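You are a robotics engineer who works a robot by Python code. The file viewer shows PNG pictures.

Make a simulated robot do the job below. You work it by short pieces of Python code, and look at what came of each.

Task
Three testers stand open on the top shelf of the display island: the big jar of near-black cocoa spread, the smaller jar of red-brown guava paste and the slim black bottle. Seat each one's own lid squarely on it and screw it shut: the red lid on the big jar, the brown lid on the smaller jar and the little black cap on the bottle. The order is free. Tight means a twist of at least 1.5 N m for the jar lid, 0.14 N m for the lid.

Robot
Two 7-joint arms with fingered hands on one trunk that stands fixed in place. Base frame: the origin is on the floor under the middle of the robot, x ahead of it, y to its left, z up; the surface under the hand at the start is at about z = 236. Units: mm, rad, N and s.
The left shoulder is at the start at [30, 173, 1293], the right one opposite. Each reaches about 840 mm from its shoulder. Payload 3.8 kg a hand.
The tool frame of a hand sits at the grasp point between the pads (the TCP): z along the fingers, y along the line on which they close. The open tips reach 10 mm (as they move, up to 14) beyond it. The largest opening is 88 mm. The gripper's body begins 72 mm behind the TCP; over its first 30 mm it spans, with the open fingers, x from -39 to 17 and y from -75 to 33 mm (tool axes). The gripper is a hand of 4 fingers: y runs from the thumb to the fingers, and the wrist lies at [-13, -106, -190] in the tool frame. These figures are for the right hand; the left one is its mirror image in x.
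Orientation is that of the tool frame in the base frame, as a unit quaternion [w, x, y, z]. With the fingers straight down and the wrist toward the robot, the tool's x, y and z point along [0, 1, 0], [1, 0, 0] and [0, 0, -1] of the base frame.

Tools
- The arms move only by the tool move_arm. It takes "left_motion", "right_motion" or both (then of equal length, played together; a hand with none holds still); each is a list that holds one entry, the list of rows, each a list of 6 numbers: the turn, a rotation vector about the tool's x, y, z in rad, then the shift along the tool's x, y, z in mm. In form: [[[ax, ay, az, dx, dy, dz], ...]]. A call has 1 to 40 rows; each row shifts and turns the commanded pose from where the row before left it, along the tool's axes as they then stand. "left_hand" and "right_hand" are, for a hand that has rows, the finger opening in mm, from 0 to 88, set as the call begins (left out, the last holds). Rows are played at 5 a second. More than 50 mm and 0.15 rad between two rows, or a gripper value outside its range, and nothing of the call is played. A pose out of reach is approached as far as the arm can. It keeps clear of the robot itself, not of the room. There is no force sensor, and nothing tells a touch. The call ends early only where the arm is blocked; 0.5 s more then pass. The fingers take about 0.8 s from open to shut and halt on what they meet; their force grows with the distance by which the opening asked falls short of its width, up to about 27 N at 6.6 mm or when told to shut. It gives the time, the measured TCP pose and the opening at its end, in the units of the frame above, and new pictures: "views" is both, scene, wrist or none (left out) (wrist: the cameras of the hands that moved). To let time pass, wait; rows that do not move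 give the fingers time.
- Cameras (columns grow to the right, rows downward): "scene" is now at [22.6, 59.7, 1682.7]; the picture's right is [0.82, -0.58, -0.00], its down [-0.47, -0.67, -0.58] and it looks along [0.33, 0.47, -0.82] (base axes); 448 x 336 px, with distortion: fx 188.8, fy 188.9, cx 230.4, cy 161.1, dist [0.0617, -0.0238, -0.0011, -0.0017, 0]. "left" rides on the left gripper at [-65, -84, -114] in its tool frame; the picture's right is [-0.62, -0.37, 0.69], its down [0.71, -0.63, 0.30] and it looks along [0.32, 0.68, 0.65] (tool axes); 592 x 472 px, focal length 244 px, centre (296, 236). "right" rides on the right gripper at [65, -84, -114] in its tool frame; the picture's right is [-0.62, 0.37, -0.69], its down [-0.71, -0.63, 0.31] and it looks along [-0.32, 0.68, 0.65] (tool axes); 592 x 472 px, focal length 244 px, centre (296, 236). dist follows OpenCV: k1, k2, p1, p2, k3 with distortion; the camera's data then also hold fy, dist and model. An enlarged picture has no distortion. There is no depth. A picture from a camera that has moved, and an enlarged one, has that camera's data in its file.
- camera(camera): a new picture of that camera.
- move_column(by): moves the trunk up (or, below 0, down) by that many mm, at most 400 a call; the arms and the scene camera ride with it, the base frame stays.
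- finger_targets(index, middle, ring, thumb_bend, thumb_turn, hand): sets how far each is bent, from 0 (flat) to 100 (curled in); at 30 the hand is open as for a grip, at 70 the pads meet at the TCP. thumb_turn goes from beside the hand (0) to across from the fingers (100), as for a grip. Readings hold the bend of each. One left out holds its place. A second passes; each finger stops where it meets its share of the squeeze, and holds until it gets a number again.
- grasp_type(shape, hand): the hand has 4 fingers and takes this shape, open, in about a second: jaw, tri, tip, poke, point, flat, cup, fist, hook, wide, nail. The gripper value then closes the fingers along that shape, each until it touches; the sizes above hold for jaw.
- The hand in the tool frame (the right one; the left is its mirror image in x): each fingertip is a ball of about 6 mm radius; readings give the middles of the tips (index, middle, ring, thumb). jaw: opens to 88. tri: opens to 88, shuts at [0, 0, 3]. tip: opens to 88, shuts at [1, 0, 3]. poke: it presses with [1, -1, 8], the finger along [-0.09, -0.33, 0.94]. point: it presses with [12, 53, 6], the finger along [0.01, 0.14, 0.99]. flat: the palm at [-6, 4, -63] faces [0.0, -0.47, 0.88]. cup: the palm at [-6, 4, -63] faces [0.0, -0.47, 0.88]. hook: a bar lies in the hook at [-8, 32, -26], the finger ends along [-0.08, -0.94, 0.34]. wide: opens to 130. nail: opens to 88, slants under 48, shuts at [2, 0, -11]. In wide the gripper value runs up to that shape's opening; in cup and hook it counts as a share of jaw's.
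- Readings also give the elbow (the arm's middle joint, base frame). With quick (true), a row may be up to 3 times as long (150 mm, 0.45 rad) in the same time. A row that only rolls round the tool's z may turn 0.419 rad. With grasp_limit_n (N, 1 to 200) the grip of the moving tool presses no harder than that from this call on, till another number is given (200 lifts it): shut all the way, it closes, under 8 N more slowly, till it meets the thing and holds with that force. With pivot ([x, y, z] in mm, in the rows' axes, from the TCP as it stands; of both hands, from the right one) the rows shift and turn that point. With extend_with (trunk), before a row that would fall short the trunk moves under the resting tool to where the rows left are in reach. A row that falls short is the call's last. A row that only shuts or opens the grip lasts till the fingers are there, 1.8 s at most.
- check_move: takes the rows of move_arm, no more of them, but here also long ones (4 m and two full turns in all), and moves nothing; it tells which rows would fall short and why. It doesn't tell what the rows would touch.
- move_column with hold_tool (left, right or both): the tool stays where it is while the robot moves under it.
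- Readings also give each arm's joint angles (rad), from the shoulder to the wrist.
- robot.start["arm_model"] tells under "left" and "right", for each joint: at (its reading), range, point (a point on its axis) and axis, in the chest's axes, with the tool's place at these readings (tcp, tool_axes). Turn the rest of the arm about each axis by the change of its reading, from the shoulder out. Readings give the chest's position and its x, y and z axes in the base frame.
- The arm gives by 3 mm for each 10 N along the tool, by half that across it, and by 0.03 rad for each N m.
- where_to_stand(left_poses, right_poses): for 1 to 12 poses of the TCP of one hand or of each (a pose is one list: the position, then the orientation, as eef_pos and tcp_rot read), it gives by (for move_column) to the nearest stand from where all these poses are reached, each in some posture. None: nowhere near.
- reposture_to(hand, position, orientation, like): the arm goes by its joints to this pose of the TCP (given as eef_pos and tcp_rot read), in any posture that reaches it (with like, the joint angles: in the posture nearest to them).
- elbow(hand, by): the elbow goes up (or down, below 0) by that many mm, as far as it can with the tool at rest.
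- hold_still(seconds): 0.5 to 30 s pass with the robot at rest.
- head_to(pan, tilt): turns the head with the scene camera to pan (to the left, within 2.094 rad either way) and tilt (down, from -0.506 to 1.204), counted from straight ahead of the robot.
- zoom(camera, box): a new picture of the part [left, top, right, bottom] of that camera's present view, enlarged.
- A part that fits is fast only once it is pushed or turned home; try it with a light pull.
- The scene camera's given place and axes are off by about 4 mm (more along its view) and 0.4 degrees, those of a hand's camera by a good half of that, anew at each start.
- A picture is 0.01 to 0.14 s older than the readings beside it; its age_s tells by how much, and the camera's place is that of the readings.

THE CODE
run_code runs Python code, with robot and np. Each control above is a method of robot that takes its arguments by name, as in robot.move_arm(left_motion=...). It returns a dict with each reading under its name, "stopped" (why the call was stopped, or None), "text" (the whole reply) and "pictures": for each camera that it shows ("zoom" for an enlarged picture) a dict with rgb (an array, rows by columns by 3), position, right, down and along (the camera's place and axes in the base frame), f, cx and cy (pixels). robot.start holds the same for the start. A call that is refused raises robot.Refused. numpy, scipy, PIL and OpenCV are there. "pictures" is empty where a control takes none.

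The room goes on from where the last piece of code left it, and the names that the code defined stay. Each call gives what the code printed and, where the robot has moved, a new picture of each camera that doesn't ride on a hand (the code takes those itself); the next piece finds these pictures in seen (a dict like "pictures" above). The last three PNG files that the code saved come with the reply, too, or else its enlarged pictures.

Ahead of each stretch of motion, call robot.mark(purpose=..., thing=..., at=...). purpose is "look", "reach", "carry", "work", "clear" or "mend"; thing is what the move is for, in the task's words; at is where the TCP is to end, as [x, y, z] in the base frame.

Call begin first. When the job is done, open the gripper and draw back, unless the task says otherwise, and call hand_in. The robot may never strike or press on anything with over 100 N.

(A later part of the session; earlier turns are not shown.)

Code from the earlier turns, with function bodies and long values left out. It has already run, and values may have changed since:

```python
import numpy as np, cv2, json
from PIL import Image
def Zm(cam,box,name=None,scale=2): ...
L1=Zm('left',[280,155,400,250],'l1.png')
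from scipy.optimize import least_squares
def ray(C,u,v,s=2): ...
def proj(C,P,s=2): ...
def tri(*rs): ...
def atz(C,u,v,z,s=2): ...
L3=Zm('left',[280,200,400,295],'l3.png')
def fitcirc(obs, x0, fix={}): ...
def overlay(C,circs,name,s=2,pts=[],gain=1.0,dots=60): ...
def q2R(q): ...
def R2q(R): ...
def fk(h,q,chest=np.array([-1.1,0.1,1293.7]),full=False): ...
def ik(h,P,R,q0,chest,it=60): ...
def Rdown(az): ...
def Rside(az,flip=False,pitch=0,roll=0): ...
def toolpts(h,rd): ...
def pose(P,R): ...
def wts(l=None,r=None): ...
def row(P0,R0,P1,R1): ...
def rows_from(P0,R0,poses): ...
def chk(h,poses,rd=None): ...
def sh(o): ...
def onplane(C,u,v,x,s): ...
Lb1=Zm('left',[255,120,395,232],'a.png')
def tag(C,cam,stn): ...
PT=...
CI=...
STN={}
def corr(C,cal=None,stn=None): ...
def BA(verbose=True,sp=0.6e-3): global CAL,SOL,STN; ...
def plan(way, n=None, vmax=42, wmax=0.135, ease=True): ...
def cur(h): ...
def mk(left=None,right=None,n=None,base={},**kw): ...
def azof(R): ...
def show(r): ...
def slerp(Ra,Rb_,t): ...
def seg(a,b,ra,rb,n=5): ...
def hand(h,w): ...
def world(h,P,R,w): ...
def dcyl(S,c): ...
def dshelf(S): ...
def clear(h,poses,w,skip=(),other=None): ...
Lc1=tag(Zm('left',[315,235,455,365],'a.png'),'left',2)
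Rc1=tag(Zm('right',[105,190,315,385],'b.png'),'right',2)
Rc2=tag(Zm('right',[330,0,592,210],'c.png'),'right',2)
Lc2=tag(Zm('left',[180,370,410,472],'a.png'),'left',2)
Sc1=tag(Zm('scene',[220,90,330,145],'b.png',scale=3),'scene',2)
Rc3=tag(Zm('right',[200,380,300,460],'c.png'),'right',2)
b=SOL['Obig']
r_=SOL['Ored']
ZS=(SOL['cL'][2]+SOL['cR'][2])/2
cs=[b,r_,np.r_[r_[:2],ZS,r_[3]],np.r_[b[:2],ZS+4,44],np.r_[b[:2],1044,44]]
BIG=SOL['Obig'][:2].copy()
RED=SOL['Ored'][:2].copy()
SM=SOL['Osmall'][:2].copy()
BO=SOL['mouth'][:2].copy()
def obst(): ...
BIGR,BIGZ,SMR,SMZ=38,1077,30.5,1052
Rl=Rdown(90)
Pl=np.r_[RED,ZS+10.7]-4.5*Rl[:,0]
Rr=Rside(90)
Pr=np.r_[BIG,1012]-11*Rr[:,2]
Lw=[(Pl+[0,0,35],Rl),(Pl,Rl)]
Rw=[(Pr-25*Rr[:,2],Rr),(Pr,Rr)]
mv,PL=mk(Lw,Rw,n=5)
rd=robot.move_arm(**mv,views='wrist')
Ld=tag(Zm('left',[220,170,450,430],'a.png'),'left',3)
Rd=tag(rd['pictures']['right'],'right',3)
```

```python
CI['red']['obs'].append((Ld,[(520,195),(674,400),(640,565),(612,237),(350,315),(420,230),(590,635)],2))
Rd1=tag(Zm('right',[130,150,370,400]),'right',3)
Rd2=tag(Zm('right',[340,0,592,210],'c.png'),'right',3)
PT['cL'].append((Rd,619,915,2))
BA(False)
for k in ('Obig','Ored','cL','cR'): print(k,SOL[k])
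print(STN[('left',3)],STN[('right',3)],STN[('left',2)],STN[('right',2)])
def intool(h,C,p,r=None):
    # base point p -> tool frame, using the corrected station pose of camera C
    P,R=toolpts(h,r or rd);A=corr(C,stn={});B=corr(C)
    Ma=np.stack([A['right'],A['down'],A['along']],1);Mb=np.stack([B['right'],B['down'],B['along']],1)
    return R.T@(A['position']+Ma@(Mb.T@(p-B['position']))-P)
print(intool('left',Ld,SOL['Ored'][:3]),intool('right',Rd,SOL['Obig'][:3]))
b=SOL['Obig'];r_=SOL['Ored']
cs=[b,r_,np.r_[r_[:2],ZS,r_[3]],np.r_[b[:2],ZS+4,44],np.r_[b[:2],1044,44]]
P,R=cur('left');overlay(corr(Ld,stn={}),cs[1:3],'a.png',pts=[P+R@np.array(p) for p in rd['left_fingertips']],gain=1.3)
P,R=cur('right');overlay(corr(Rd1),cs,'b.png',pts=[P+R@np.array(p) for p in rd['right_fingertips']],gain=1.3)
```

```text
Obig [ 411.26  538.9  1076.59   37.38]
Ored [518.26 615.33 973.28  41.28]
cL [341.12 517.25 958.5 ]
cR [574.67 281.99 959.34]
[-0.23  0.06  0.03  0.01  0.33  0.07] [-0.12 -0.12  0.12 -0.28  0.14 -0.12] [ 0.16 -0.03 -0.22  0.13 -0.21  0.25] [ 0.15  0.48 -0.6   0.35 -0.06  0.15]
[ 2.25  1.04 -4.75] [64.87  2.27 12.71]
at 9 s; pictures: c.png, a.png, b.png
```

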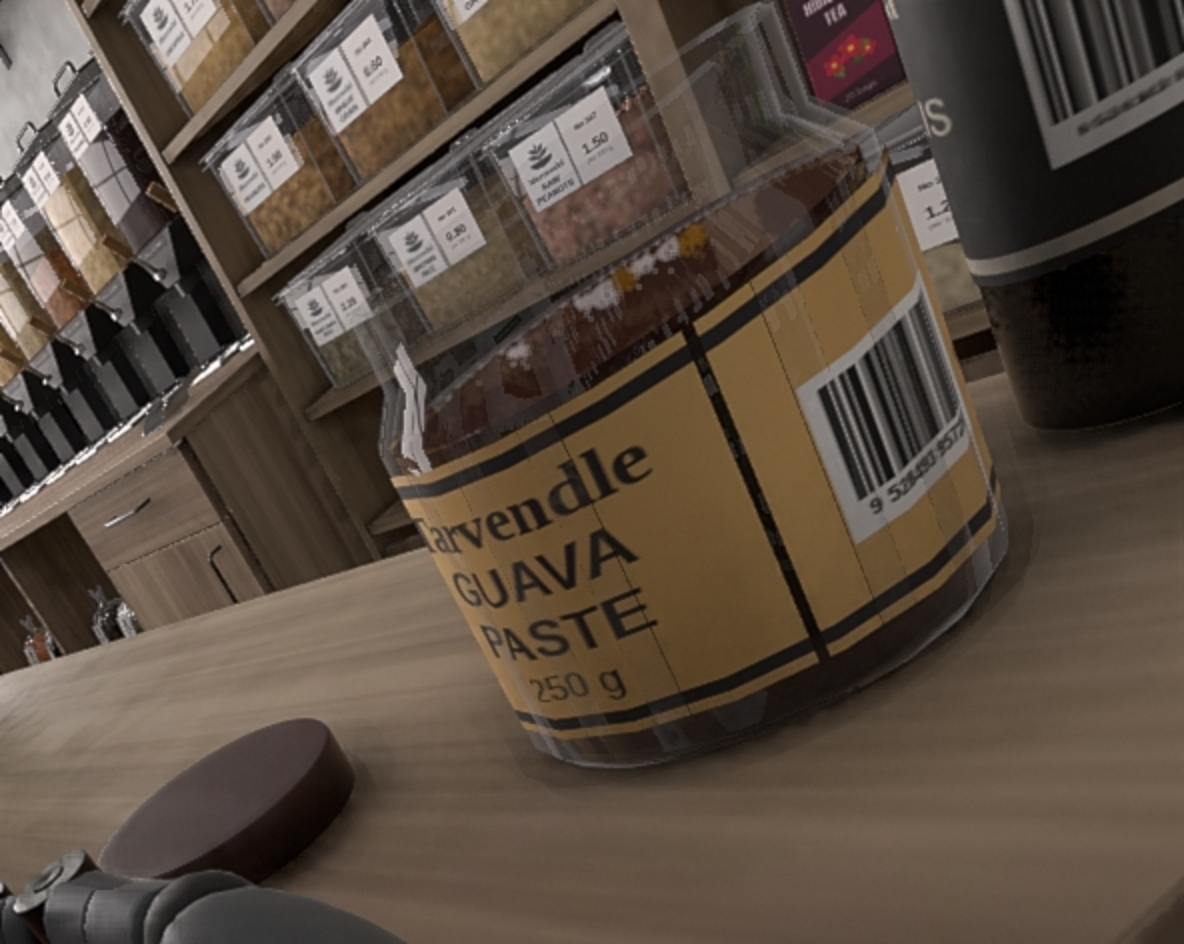

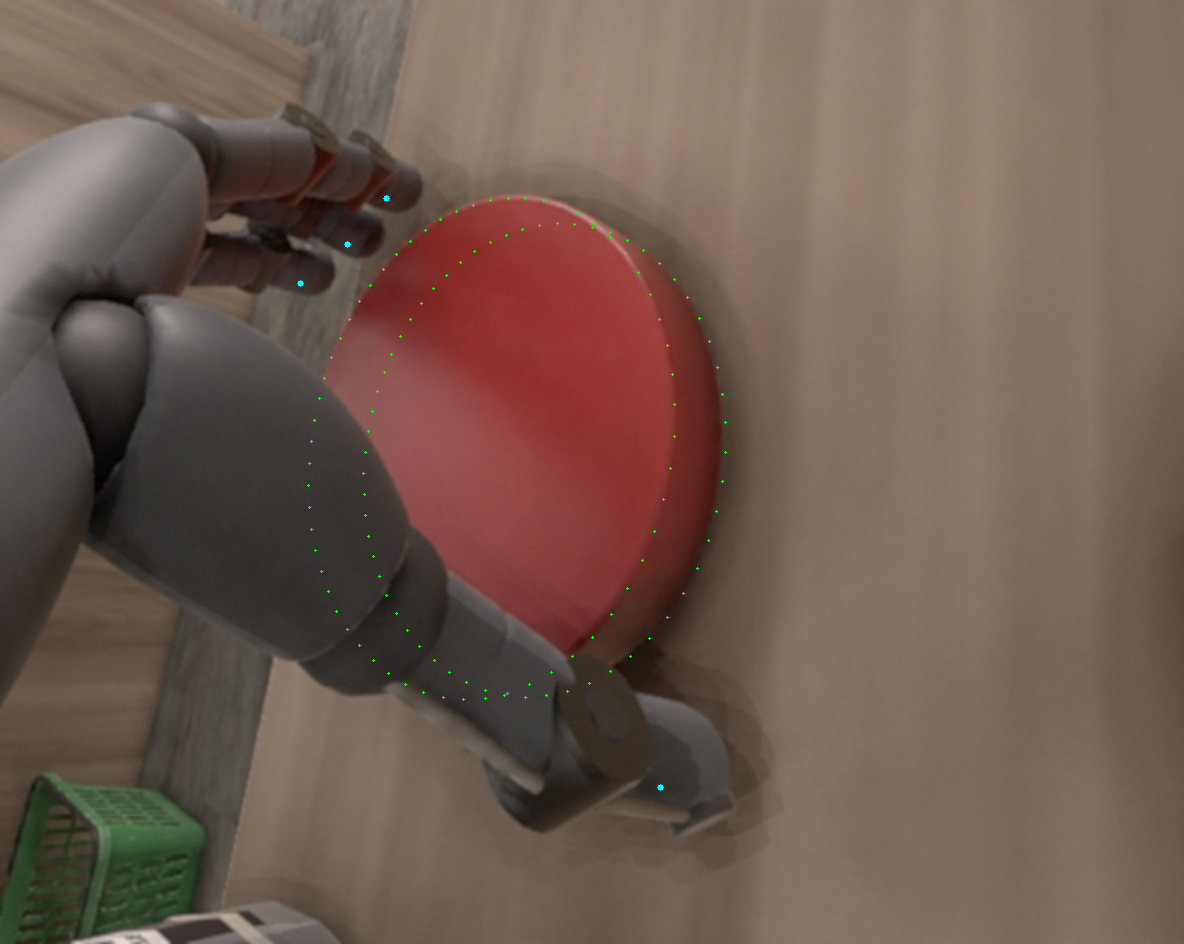

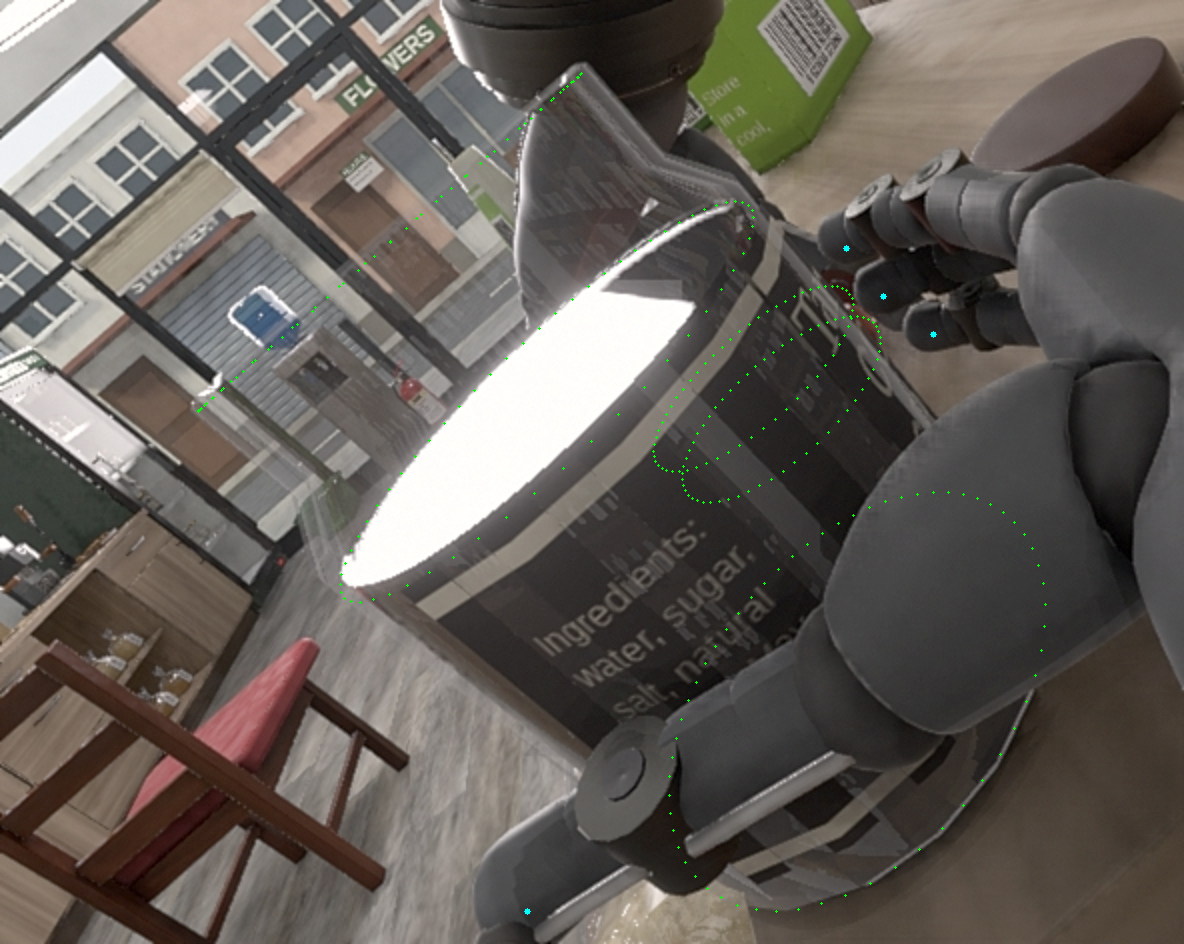

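```python
robot.mark(purpose='reach',thing='big jar',at=[410,527,1012])
rd=robot.move_arm(right_motion=[[[0,0,0,0,1.2,1.0],[0]*6]],right_hand=0,grasp_limit_n=200)
robot.mark(purpose='reach',thing='red lid',at=[522,615,969])
rd=robot.move_arm(left_motion=[[[0,0,0,-1.5,0.5,-0.3],[0]*6]],left_hand=0,grasp_limit_n=15)
show(rd);print(rd['left_fingertips'],rd['right_fingertips'])
Le=tag(Zm('left',[220,170,450,430]),'left',4);Re=tag(Zm('right',[130,150,370,400]),'right',4)
P,R=cur('left');overlay(corr(Le,stn={}),cs[1:3],'a.png',pts=[P+R@np.array(p) for p in rd['left_fingertips']],gain=1.3)
P,R=cur('right');overlay(corr(Re),cs,'b.png',pts=[P+R@np.array(p) for p in rd['right_fingertips']],gain=1.3)
```

```text
t 10.8 stopped None chest [0.5, 0.0, 1163.0]
left [522.6 615.  968.6] yaz 89.9 z [0.004, 0.006, -1.0] w 84.7 bend [34.0, 31.0, 31.0, 31.0, 97.0] q [0.731, 0.951, 0.335, 0.937, -1.349, 1.042, 1.58] elb [247.0, 394.7, 1253.7]
right [ 411.5  527.5 1012.1] yaz 0.0 z [0.0, 1.0, 0.008] w 76.7 bend [36.0, 35.0, 37.0, 34.0, 98.0] q [-1.108, 1.808, -0.278, 0.742, 0.302, -0.672, 1.461] elb [174.8, 119.1, 1151.9]
["left joints allow a turn about the tool's z of: [1.745, -0.349]"]
[[-5.4, 45.4, 3.4], [9.1, 49.7, 2.9], [23.3, 47.6, 0.1], [0.2, -50.6, 1.5]] [[4.4, 43.7, 3.1], [-10.0, 44.3, 2.5], [-23.1, 42.6, 0.7], [0.6, -49.1, 0.6]]
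at 11 s; pictures: scene, a.png, b.png
```

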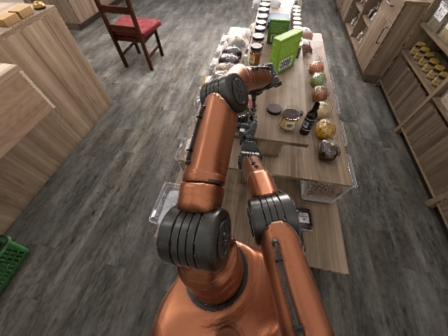

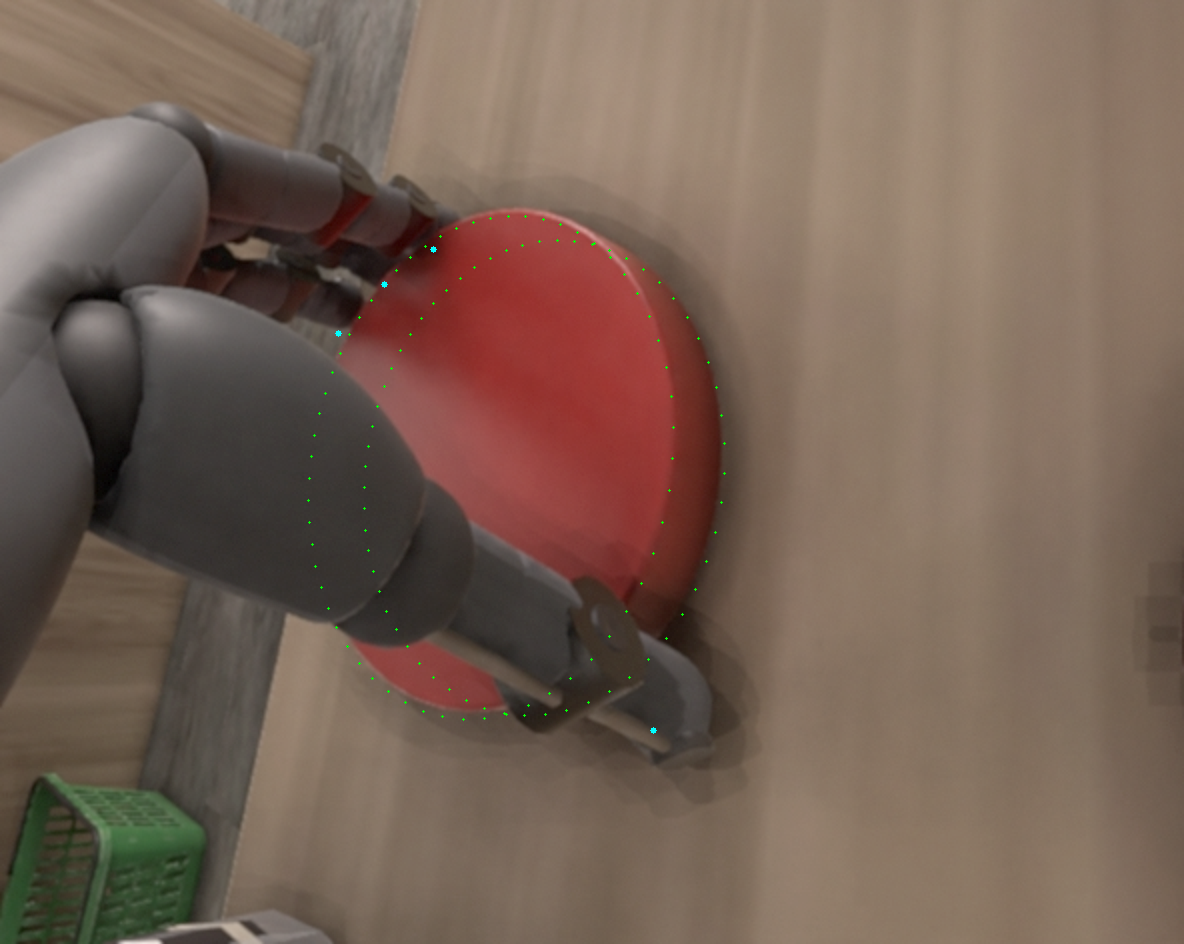

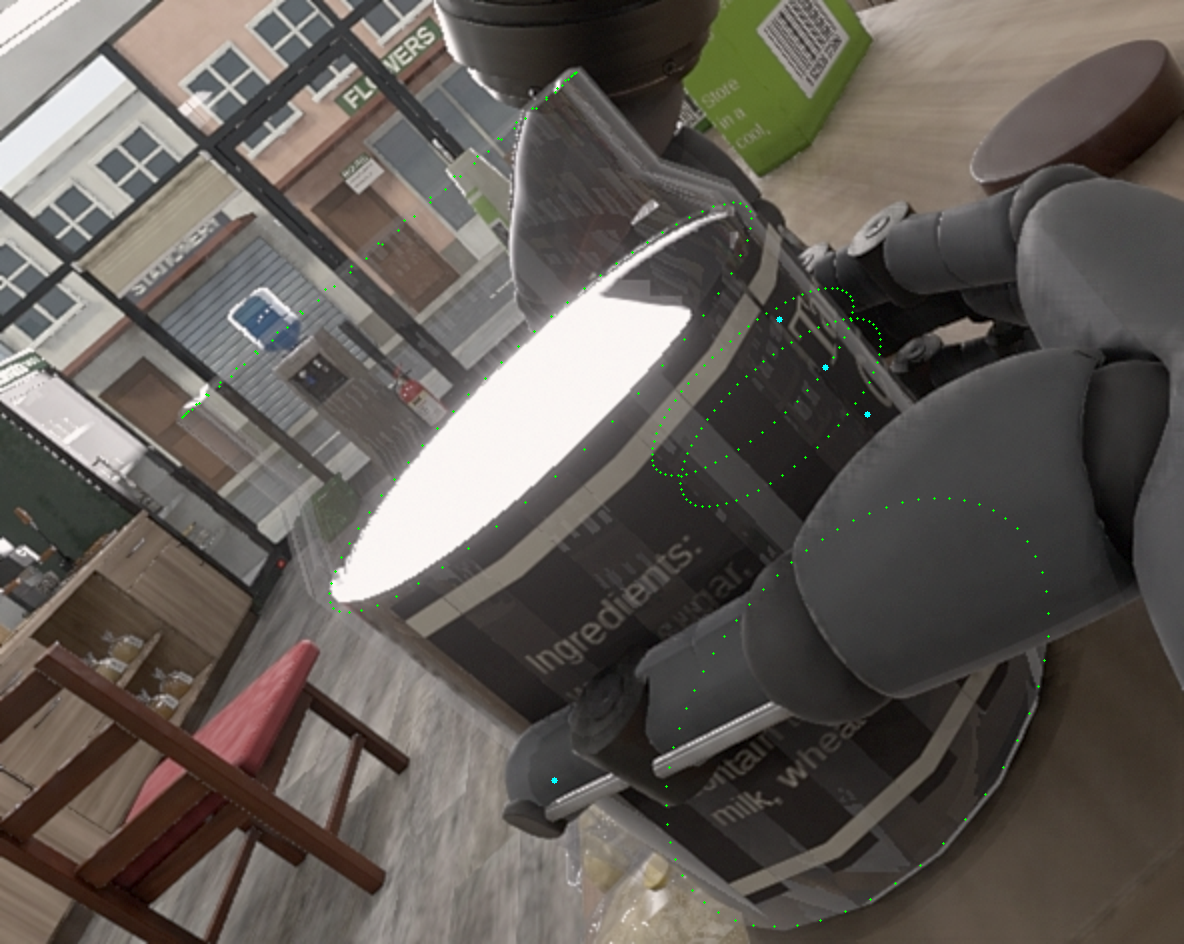

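```python
def about(c,off,R,z): # TCP so that tool point off lies over c
    p=np.r_[c,0]-R@np.array([off[0],off[1],0]);p[2]=z;return p
off=(3.9,1.3)
P,R=cur('left')
AZ0=170
Lw=[(P+[0,0,40],Rdown(92)),(np.array([505,603,1085.]),Rdown(108)),(np.array([455,566,1108.]),Rdown(142)),(about(BIG,off,Rdown(AZ0),1095),Rdown(AZ0))]
mv,PL=mk(Lw)
print(len(PL['left']),clear('left',PL['left'],85,other=[cur('right')]))
for p,r in PL['left']:
    c=p+r@np.array([*off,9.9]);print(np.round(c),round(azof(r)),'lid-jar dist',round(np.hypot(*(c[:2]-BIG))))
turn=[(about(BIG,off,Rdown(a),1078),Rdown(a)) for a in np.arange(AZ0,-151,-20)]
print(sh(chk('left',PL['left']+turn,rd)))
print(clear('left',turn,85,skip=('big',),other=[cur('right')]))
```

```text
14 {'big': (10.7, 'fing', 13), 'small': (87.7, 'cam', 0), 'bottle': (131.0, 'wrist', 0), 'shelf': (20.3, 'fing', 0), 'other': (52.5, 'thumb', 0)}
[519. 616. 979.] 91 lid-jar dist 133
[ 518.  615. 1015.] 94 lid-jar dist 131
[ 510.  610. 1054.] 101 lid-jar dist 121
[ 500.  603. 1076.] 108 lid-jar dist 110
[ 492.  596. 1083.] 116 lid-jar dist 98
[ 482.  588. 1090.] 123 lid-jar dist 86
[ 472.  579. 1094.] 129 lid-jar dist 73
[ 462.  571. 1097.] 136 lid-jar dist 60
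[ 452.  564. 1098.] 142 lid-jar dist 48
[ 442.  557. 1097.] 148 lid-jar dist 36
[ 432.  551. 1095.] 155 lid-jar dist 25
[ 423.  545. 1092.] 162 lid-jar dist 13
[ 415.  541. 1088.] 167 lid-jar dist 4
[ 411.  539. 1085.] 170 lid-jar dist 0
['left hand would fall short: row 29, 30, 31 (row 29: joint 6 at its end (1 is at the shoulder); short by 2.0 mm and 0.349 rad; no clear posture reaches the last pose from here; it does with the tool turned by [0.262, -0.454, 0.0] rad about the base axes; with extend_with the robot looks for a place from which the rows are in reach)']
{'small': (122.6, 'thumb', 2), 'bottle': (160.9, 'cam', 4), 'shelf': (109.1, 'fing', 16), 'other': (43.4, 'fing', 11)}
at 11 s; pictures: scene
```

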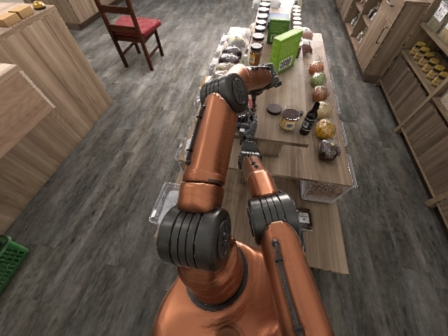

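```python
robot.mark(purpose='carry',thing='red lid',at=PL['left'][-1][0].tolist())
rd=robot.move_arm(**mv,views='wrist');show(rd);print(rd['left_fingertips'])
CMD={'left':PL['left'][-1]}
Lf=tag(Zm('left',[220,170,450,430]),'left',5);Rf=tag(Zm('right',[120,130,330,330]),'right',4)
P,R=cur('left');lt=P+R@np.array([3.9,1.3,-4.4])
cs=[np.r_[lt,41.3],np.r_[lt[:2],lt[2]-14.3,41.3],SOL['Obig']]
overlay(corr(Lf),cs,'a.png',gain=1.3);overlay(corr(Rf),cs,'b.png',gain=1.3)
```

```text
t 14.1 stopped None chest [0.5, -0.3, 1163.1]
left [ 414.6  542.9 1096.7] yaz 170.3 z [-0.003, -0.005, -1.0] w 75.9 bend [37.0, 35.0, 36.0, 35.0, 98.0] q [0.614, 0.859, 0.276, 0.688, -0.902, 1.998, 2.478] elb [253.7, 372.5, 1284.6]
right [ 411.5  527.1 1013.4] yaz 0.0 z [0.0, 1.0, 0.008] w 76.3 bend [37.0, 37.0, 38.0, 34.0, 98.0] q [-1.108, 1.806, -0.278, 0.747, 0.3, -0.675, 1.463] elb [174.1, 114.0, 1152.6]
["left joints allow a turn about the tool's z of: [2.269, 0.0]"]
[[-5.2, 42.6, 3.9], [9.1, 45.2, 3.1], [23.4, 43.2, -0.3], [1.3, -46.5, 2.3]]
at 14 s; pictures: scene, a.png, b.png
```

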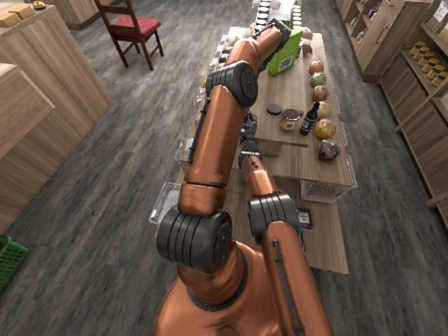

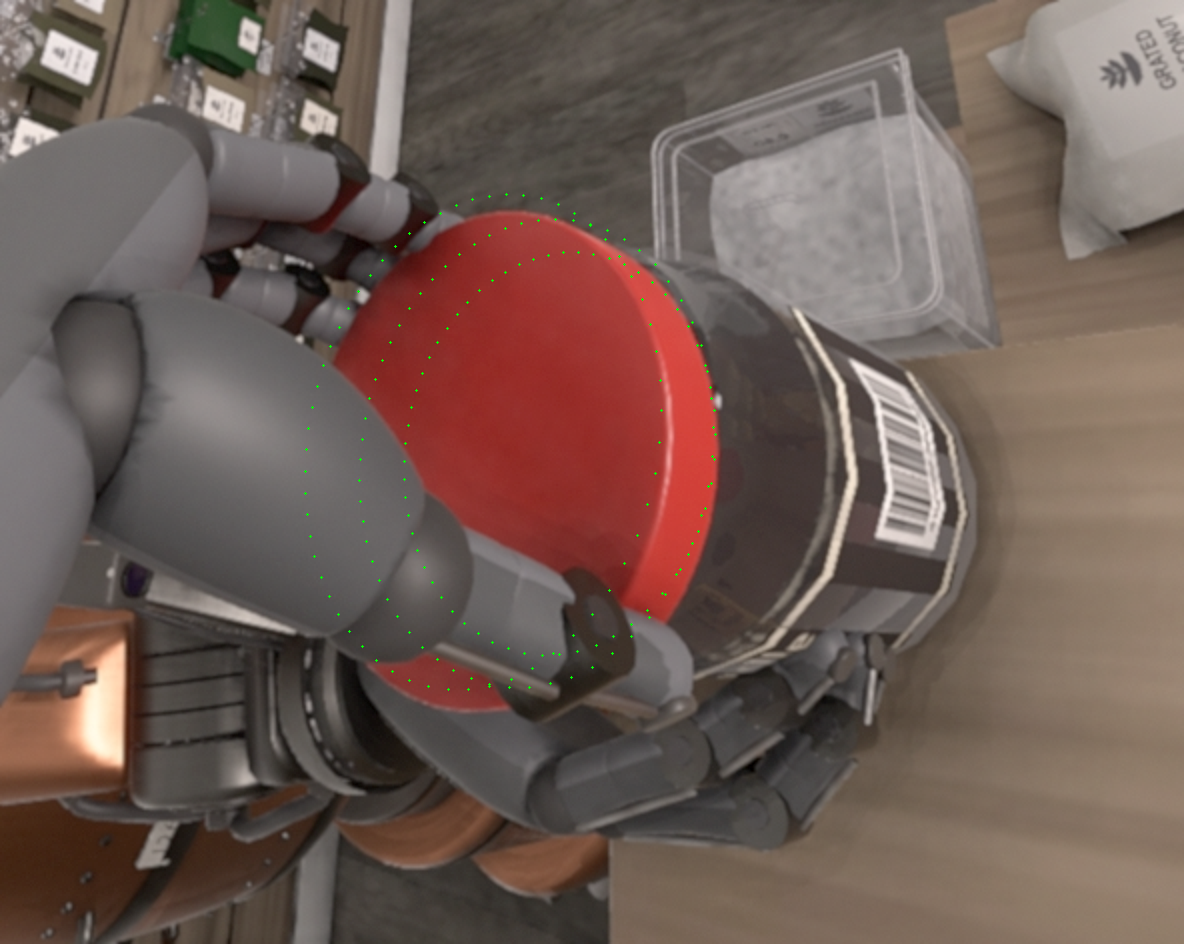

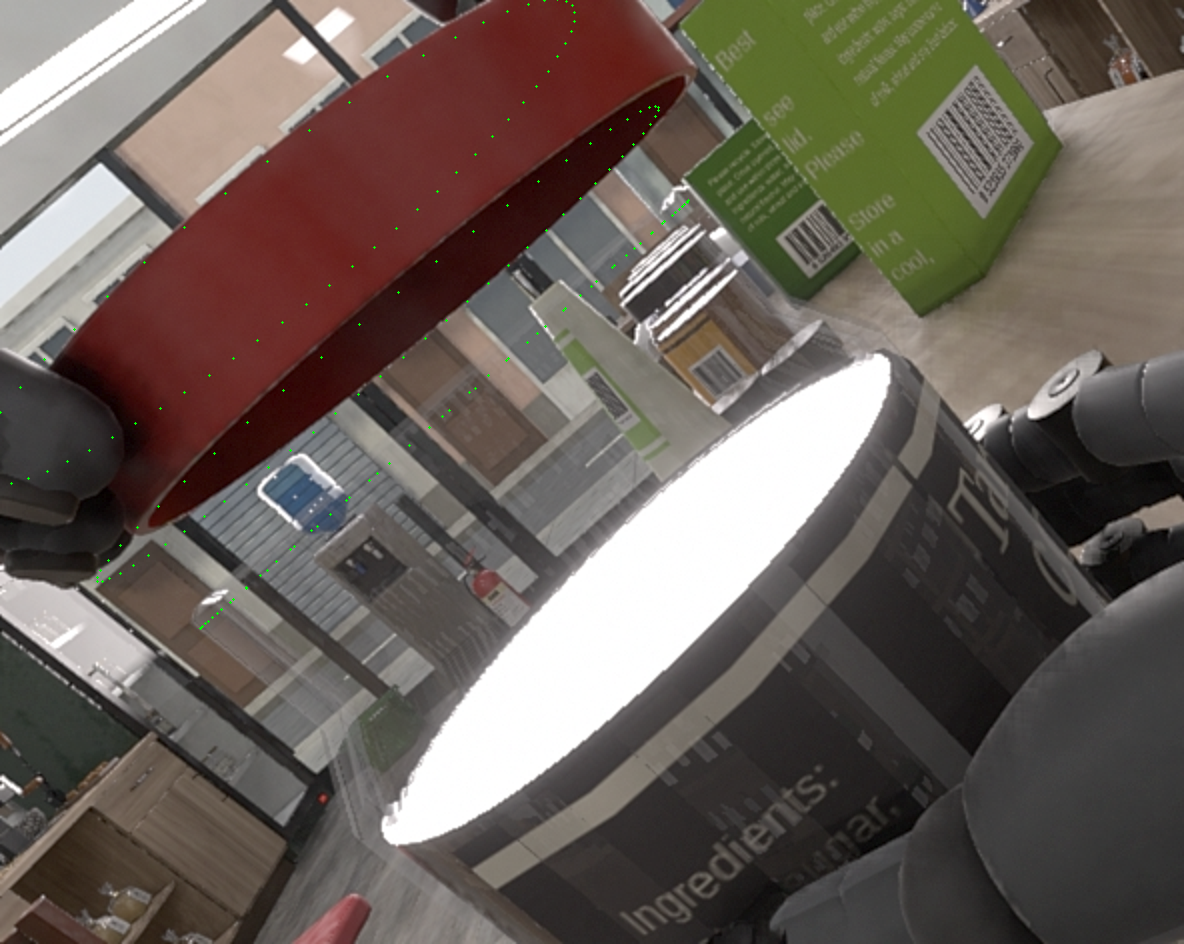

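```python
def circ3(c,n,r,N=241):
    n=n/np.linalg.norm(n);a=np.cross(n,[0,1,0]);a/=np.linalg.norm(a);b=np.cross(n,a);t=np.linspace(0,2*np.pi,N)
    return c+r*(np.outer(np.cos(t),a)+np.outer(np.sin(t),b))
def cdist(C,X,pts,s):
    U=proj(C,X,s);pts=np.array(pts,float);A=U[:-1];B=U[1:]-A
    tt=np.clip(((pts[:,None]-A)*B).sum(-1)/(B*B).sum(-1),0,1);E=pts[:,None]-(A+tt[...,None]*B);d=np.linalg.norm(E,axis=-1);j=d.argmin(1);i=np.arange(len(pts))
    return np.sign(((pts-U[:-1].mean(0))*E[i,j]).sum(-1))*d[i,j]
def fitlid(top,bot,c0,r,h,tilt_sd=0.1,r_sd=0.15):
    def res(x):
        n=np.array([x[3],x[4],1]);n=n/np.linalg.norm(n);o=[]
        for C,p,s in top:o+=list(cdist(C,circ3(x[:3],n,x[5]-0.2),p,s)/2)
        for C,p,s in bot:o+=list(cdist(C,circ3(x[:3]-x[6]*n,n,x[5]),p,s)/2)
        return o+[x[3]/tilt_sd,x[4]/tilt_sd,(x[5]-r)/r_sd,(x[6]-h)/0.5]
    o=least_squares(res,np.r_[c0,0,0,r,h],loss='soft_l1',x_scale=[1,1,1,.02,.02,1,1])
    return o.x,np.round(o.fun,1)
def ovl(C,Xs,name,s=2,gain=1.3,pts=[]):
    im=np.array(Image.fromarray(C['rgb']).resize((C['rgb'].shape[1]*s,C['rgb'].shape[0]*s),Image.BICUBIC))
    im=(255*(im/255.)**(1/gain)).astype(np.uint8).copy()
    for X in Xs:
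        for u,v in proj(C,X[::3],s):
            if abs(u)<1e4 and abs(v)<1e4: cv2.circle(im,(int(round(u)),int(round(v))),1,(0,255,0),-1)
    for p in pts:
        u,v=proj(C,p,s)[0]; cv2.circle(im,(int(round(u)),int(round(v))),3,(0,255,255),-1)
    Image.fromarray(im).save(name)
def lidX(x):
    n=np.array([x[3],x[4],1]);n=n/np.linalg.norm(n);return [circ3(x[:3],n,x[5]),circ3(x[:3]-x[6]*n,n,x[5])]
cL,cR=corr(Lf),corr(Rf)
topL=(cL,[(510,211),(672,430),(640,570),(608,241),(345,340),(420,240),(460,711),(385,673)],2);botL=(cL,[(718,440),(690,590),(692,315)],2)
topR=(cR,[(55,360),(200,205),(400,54)],2);botR=(cR,[(134,533),(697,70),(440,323),(600,190),(250,472),(390,277),(550,152),(240,410)],2)
for nm,(t,b) in (('both',([topL,topR],[botL,botR])),('L',([topL],[botL])),('R',([topR],[botR]))):
    x,f=fitlid(t,b,lt,41.3,14.3);print(nm,np.round(x,3).tolist(),f); print('   tool',R.T@(x[:3]-P))
    if nm=='both': X=x
ovl(cL,lidX(X),'a.png');ovl(cR,lidX(X)+[circ3(SOL['Obig'][:3],np.array([0,0,1.]),37.5)],'b.png')
```

```text
both [416.176, 538.539, 1101.476, 0.001, 0.016, 41.192, 13.883] [-1.1 -0.3 -0.9  2.7 -1.6  0.9 -0.2 -4.4 -1.8  0.8  0.3 -2.5  0.1  1.1 -1.6 15.1 -0.2  5.6 -2.6  0.7 -0.5  1.4  0.   0.2 -0.7 -0.8]
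   tool [ 4.06 -2.28 -4.76]
L [415.576, 538.595, 1100.503, -0.003, -0.011, 41.309, 13.922] [-2.3  0.4 -0.4  2.3 -0.   0.6  1.6 -1.  -2.8  0.1  0.2 -0.  -0.1  0.1 -0.8]
   tool [ 4.1  -1.68 -3.78]
R [417.457, 534.916, 1100.866, 0.019, 0.007, 41.312, 13.571] [-1.2  0.5  0.1  0.3 -0.  -1.2  1.8 -0.2  0.2  0.2 -0.3  0.2  0.1  0.1 -1.5]
   tool [ 7.41 -4.16 -4.13]
at 14 s; pictures: a.png, b.png
```

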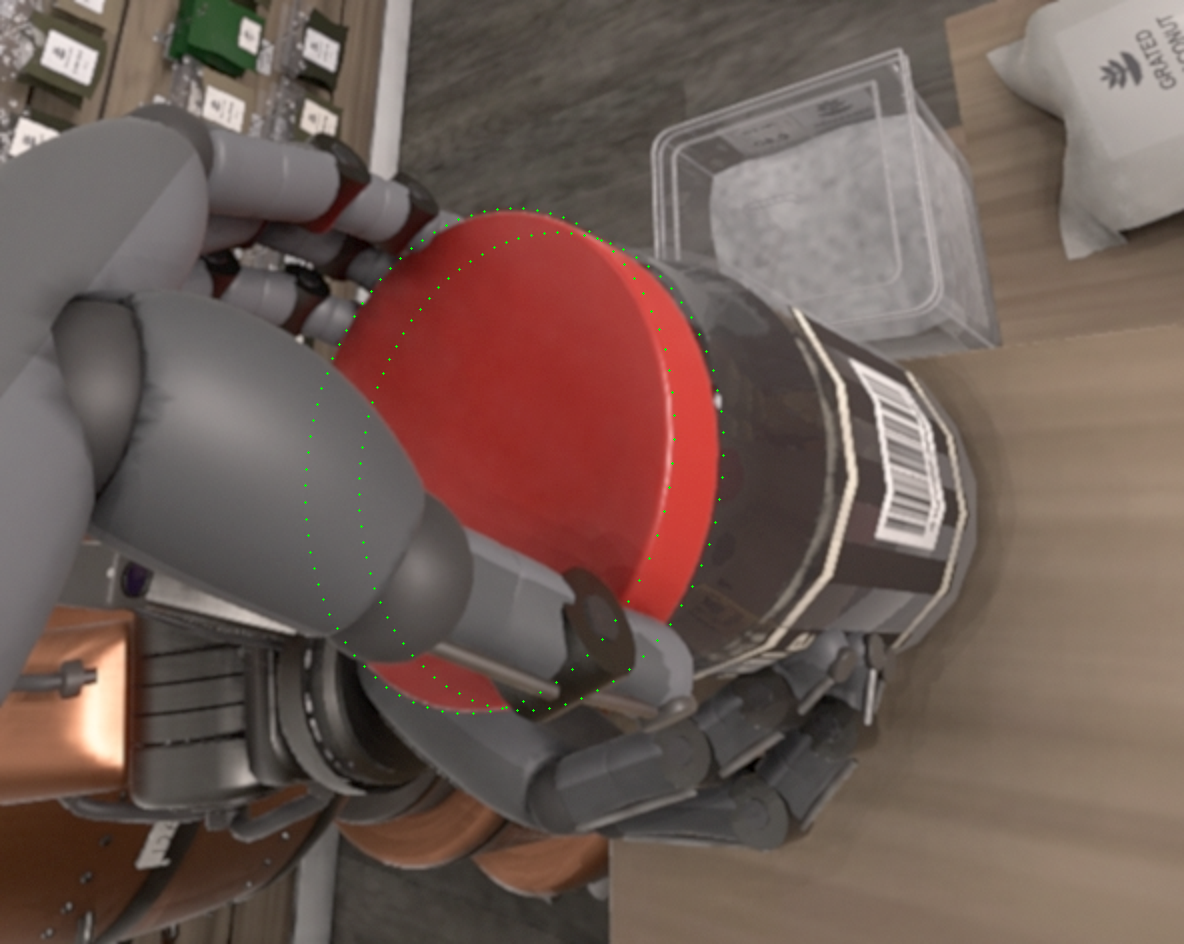

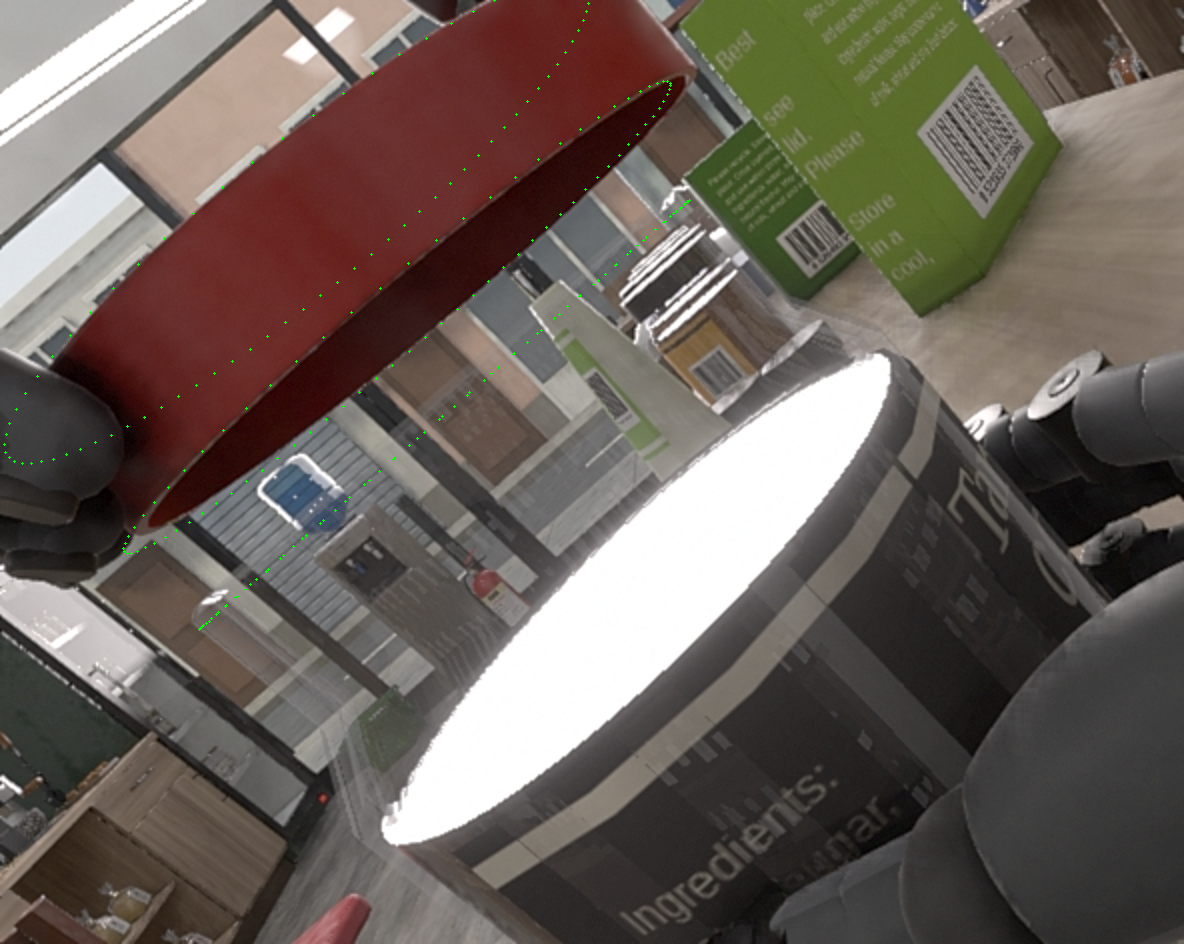

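```python
Lf2=tag(Zm('left',[310,200,450,340]),'left',5)
up=np.array([0,0,1.])
jar=lambda c:[circ3(np.r_[c,z],up,r) for z,r in ((1076.6,37.5),(1040,44),(974,44),(ZS+4,44))]
ovl(corr(Lf2),jar(BIG),'a.png');ovl(corr(Re),jar(BIG),'b.png');ovl(corr(Lc2),jar(BIG),'c.png')
print(fk('left',rd['left_joint angles'],np.array(rd['chest position']))[0],fk('right',rd['right_joint angles'],np.array(rd['chest position']))[0],CMD['left'][0])
```

```text
[ 415.16  542.75 1096.28] [ 412.48  526.19 1013.68] [ 413.14  542.39 1095.  ]
at 14 s; pictures: a.png, b.png, c.png
```

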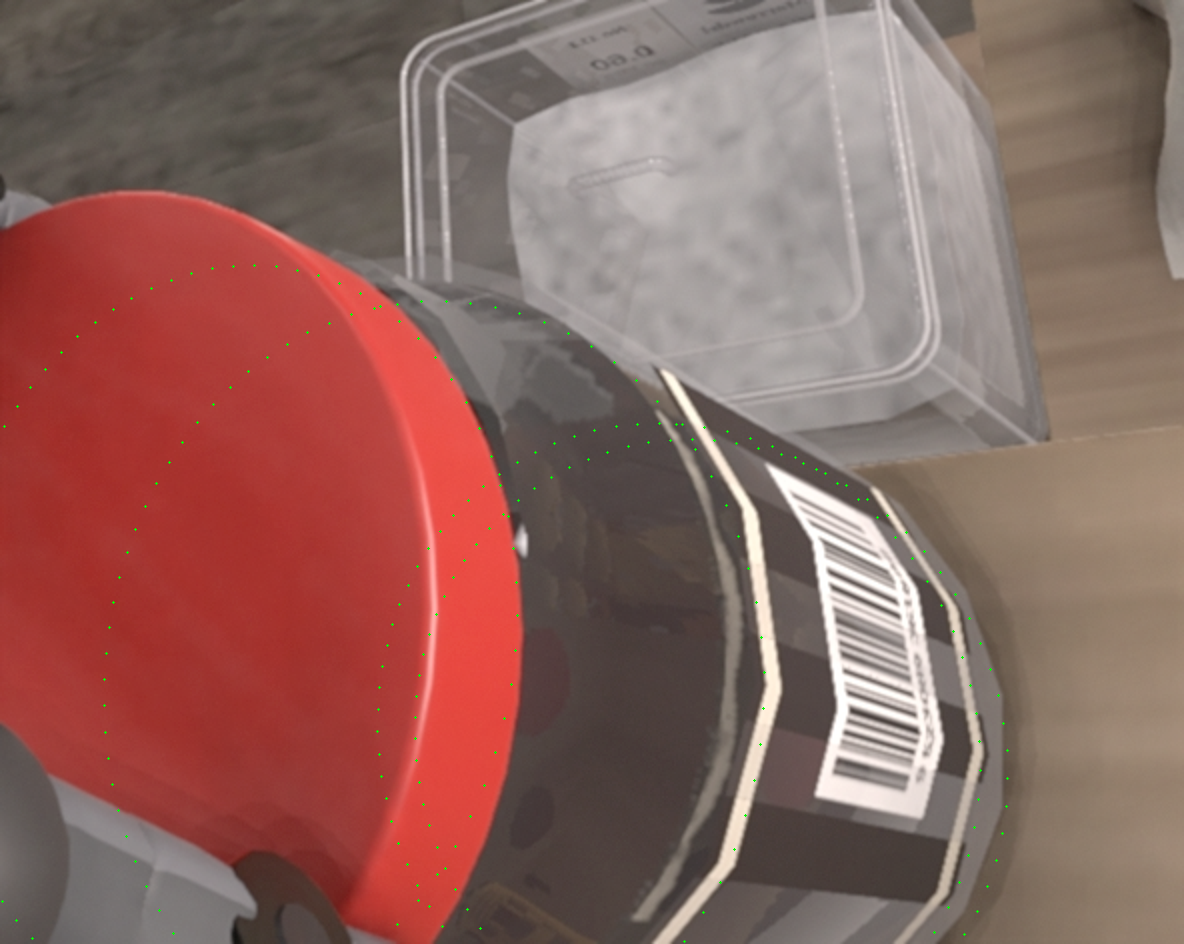

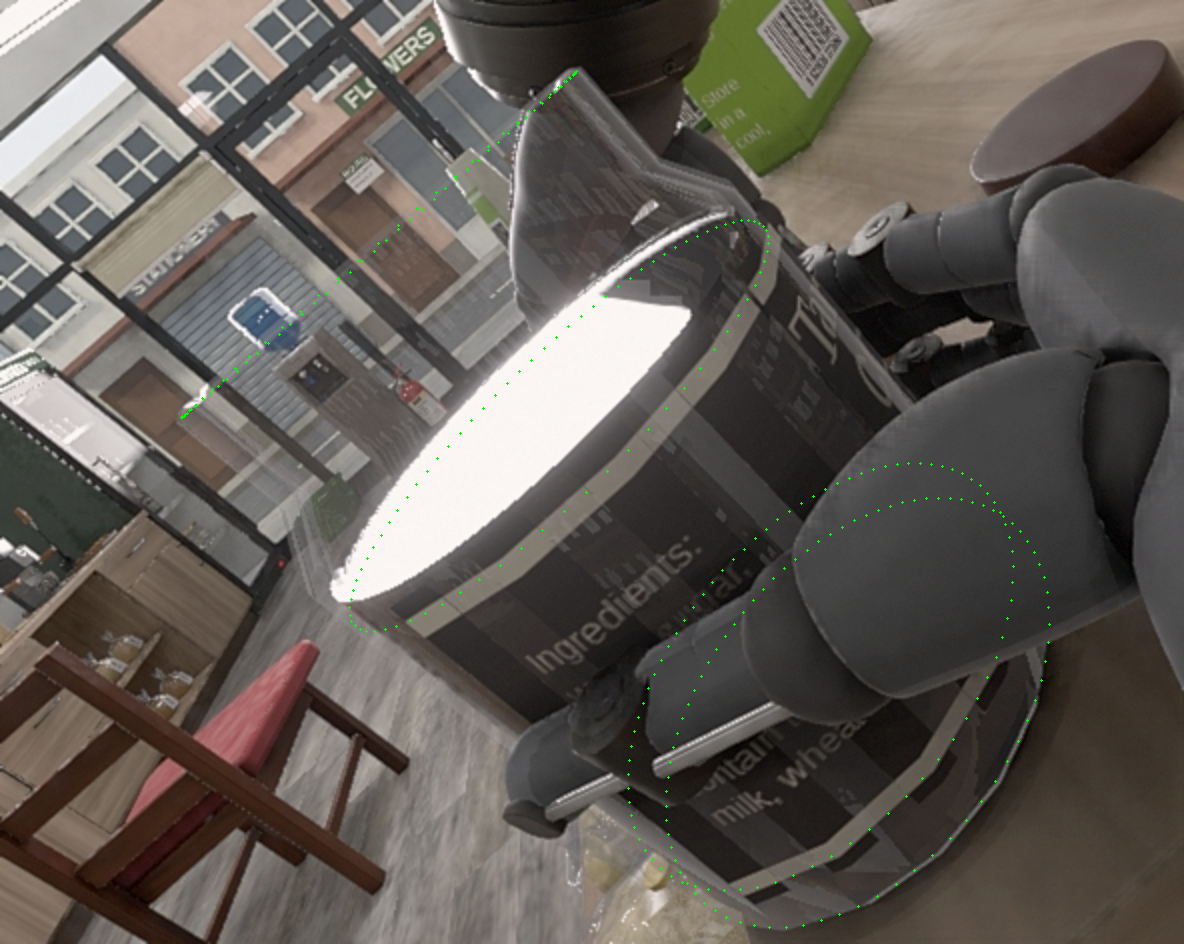

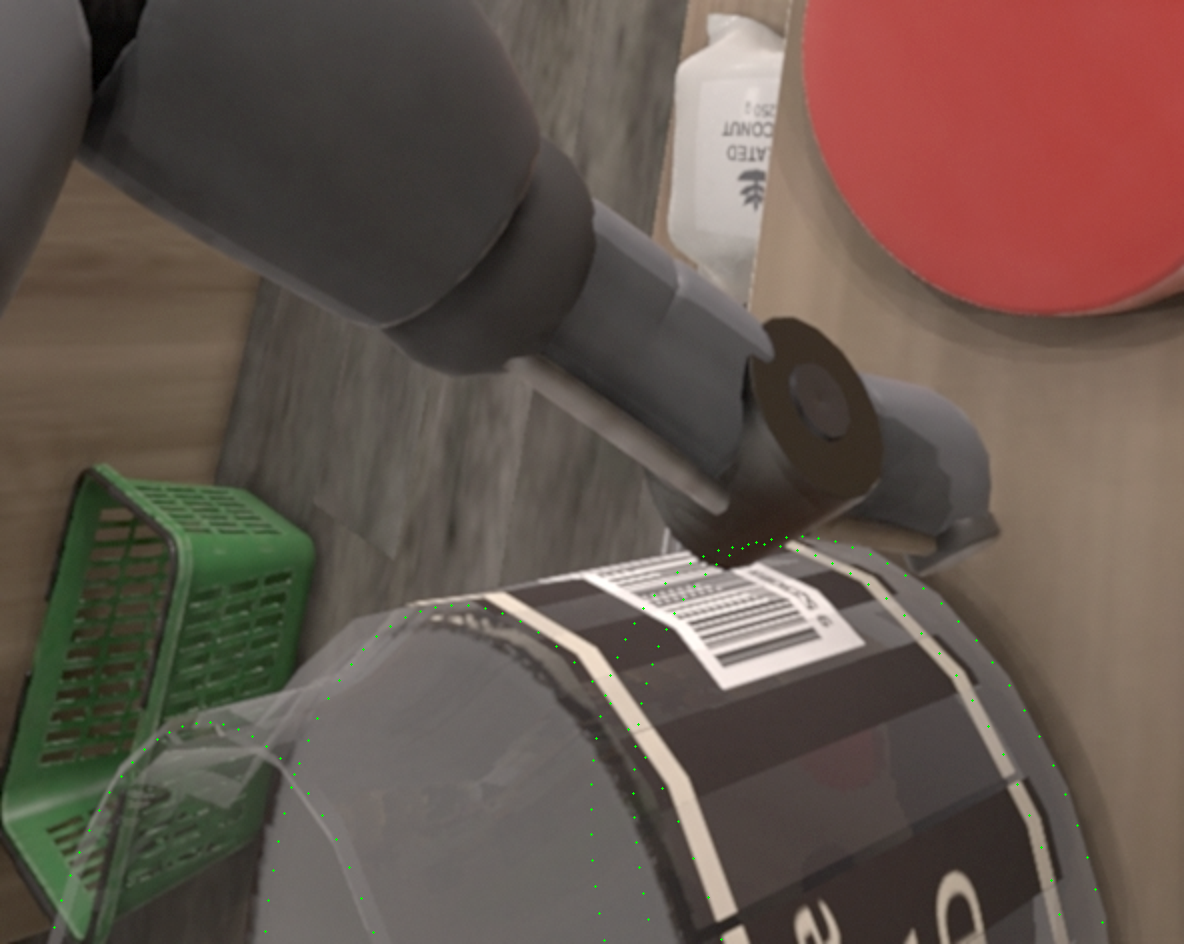

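```python
Rf['stn']=5
PT['gA']=[(Lc2,724,689,2),(Lf2,817,795,2)];PT['gB']=[(Lc2,864,644,2),(Lf2,921,818,2)]
CI['heldT']=dict(x0=[416,537,1101,41.1],obs=[(Lf,topL[1],2),(Rf,topR[1],2)])
CI['heldB']=dict(x0=[416,537,1087,41.3],obs=[(Lf,botL[1],2),(Rf,botR[1],2)])
CI['big']['obs']+=[(Rf,[(193,622),(688,192)],2),(Re,[(180,415),(580,68)],2),(Rd1,[(193,407),(585,66)],2)]
CI['base']=dict(x0=[411,539,963,44],obs=[(Lf2,[(1003,700),(998,800),(975,900),(955,590),(905,510)],2),(Lc2,[(1105,915),(1072,795),(1005,660),(940,590)],2),(Re,[(780,925),(935,850),(1030,725),(1045,660)],2),(Rd1,[(785,910),(940,835),(1025,720)],2)])
CI['brownT']=dict(x0=[600,515,974,33.6],obs=[(Rd2,[(100,862),(305,717),(326,740),(280,815),(200,765)],2),(Sc1,[(582,380),(665,323),(762,385),(680,440)],3),(L3,[(222,500),(335,363),(408,455),(290,600),(260,398)],2)])
PT['sTL'].append((Rd2,798,386,2));PT['sBL'].append((Rd2,859,545,2));PT['bBL'].append((Rd2,1054,169,2))
CI['small']['obs'].append((Rd2,[(343,318),(770,3)],2))
BA()
for k in sorted(STN,key=str): print(k,STN[k])
```

```text
scene [-3.13  4.89 -5.13  1.8  -1.78  7.69] +- [1.63 1.66 1.54 1.34 1.4  1.72]
left [ 0.77 -0.63  3.28 -0.33 -1.04 -0.56] +- [1.56 1.35 1.55 0.89 0.75 0.83]
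right [ 4.21 -0.15 -0.26 -0.25  1.33 -1.26] +- [1.81 1.69 1.37 0.91 0.87 0.67]
beige [1154.05  548.55  721.2 ] +- [4.6  1.96 3.73] rms 0.5
yellow [1032.36  425.68  721.67] +- [3.59 1.36 3.41] rms 0.4
dark [906.91 299.83 720.62] +- [2.7  1.   3.13] rms 0.4
cR [573.92 282.59 959.7 ] +- [1.17 0.65 1.59] rms 0.3
cL [340.43 517.25 959.1 ] +- [0.55 0.69 1.31] rms 0.5
mouth [ 607.64  340.48 1107.49] +- [1.24 0.61 1.25] rms 0.8
cap [674.72 428.18 975.23] +- [2.33 1.1  2.47] rms 0.9
brown [599.56 515.58 974.88] +- [2.09 1.46 2.46] rms 0.8
sTL [ 543.42  391.06 1009.38] +- [0.88 0.53 1.19] rms 2.0
sBL [543.83 391.32 983.06] +- [0.86 0.54 1.24] rms 0.4
bTL [ 592.07  352.86 1031.72] +- [0.97 0.55 1.19] rms 0.5
bTR [ 590.56  329.55 1031.89] +- [0.98 0.57 1.2 ] rms 0.6
bBL [ 591.73  352.74 1004.78] +- [0.97 0.56 1.23] rms 0.7
bBR [ 590.65  329.52 1004.78] +- [1.02 0.58 1.25] rms 0.4
gA [ 450.6   556.65 1021.04] +- [0.59 0.46 1.31] rms 0.5
gB [450.59 556.57 988.8 ] +- [0.61 0.46 1.43] rms 0.2
O big [ 410.37  538.91 1076.8    37.52] +- [0.51 0.45 1.08 0.18] rms 1.4
O small [ 574.42  407.4  1052.37   29.83] +- [0.98 0.54 1.22 0.16] rms 1.2
O red [517.38 615.25 973.74  41.19] +- [0.59 0.57 1.25 0.2 ] rms 0.5
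O heldT [ 417.74  538.04 1101.6    40.56] +- [0.89 0.8  1.2  0.43] rms 1.2
O heldB [ 416.08  535.85 1086.95   42.46] +- [0.74 0.69 1.1  0.49] rms 1.9
O base [410.88 539.47 961.28  43.56] +- [0.49 0.57 1.54 0.53] rms 1.6
O brownT [602.48 517.2  972.71  33.65] +- [1.4  0.89 1.51 0.34] rms 1.2
('left', 0) [ 0.99  0.05 -0.81  0.43 -0.27 -0.05]
('left', 1) [-0.29 -0.31  1.08 -0.04 -0.25 -0.44]
('left', 2) [ 0.01 -0.2   0.3  -0.16 -0.46  0.58]
('left', 3) [-0.12 -0.17  0.08 -0.44  0.15  0.22]
('left', 5) [-0.39  0.49 -0.07  0.17  0.79 -0.34]
('right', 0) [-0.61 -0.67 -0.5  -0.29  0.03 -0.01]
('right', 1) [ 0.45  0.59  0.83  0.26 -0.09 -0.02]
('right', 2) [-0.13  0.28 -0.98  0.12 -0.43 -0.04]
('right', 3) [ 0.16  0.37  1.06 -0.3   0.36  0.12]
('right', 4) [-0.06  0.14 -0.29  0.   -0.09 -0.45]
('right', 5) [ 0.86 -0.76 -0.12  0.17  0.38  0.28]
('scene', 0) [-0.19  0.14 -0.1  -0.05 -0.03 -0.2 ]
('scene', 1) [ 0.03  0.12 -0.19  0.12 -0.03  0.34]
at 14 s; pictures: none, as the robot has not moved
```

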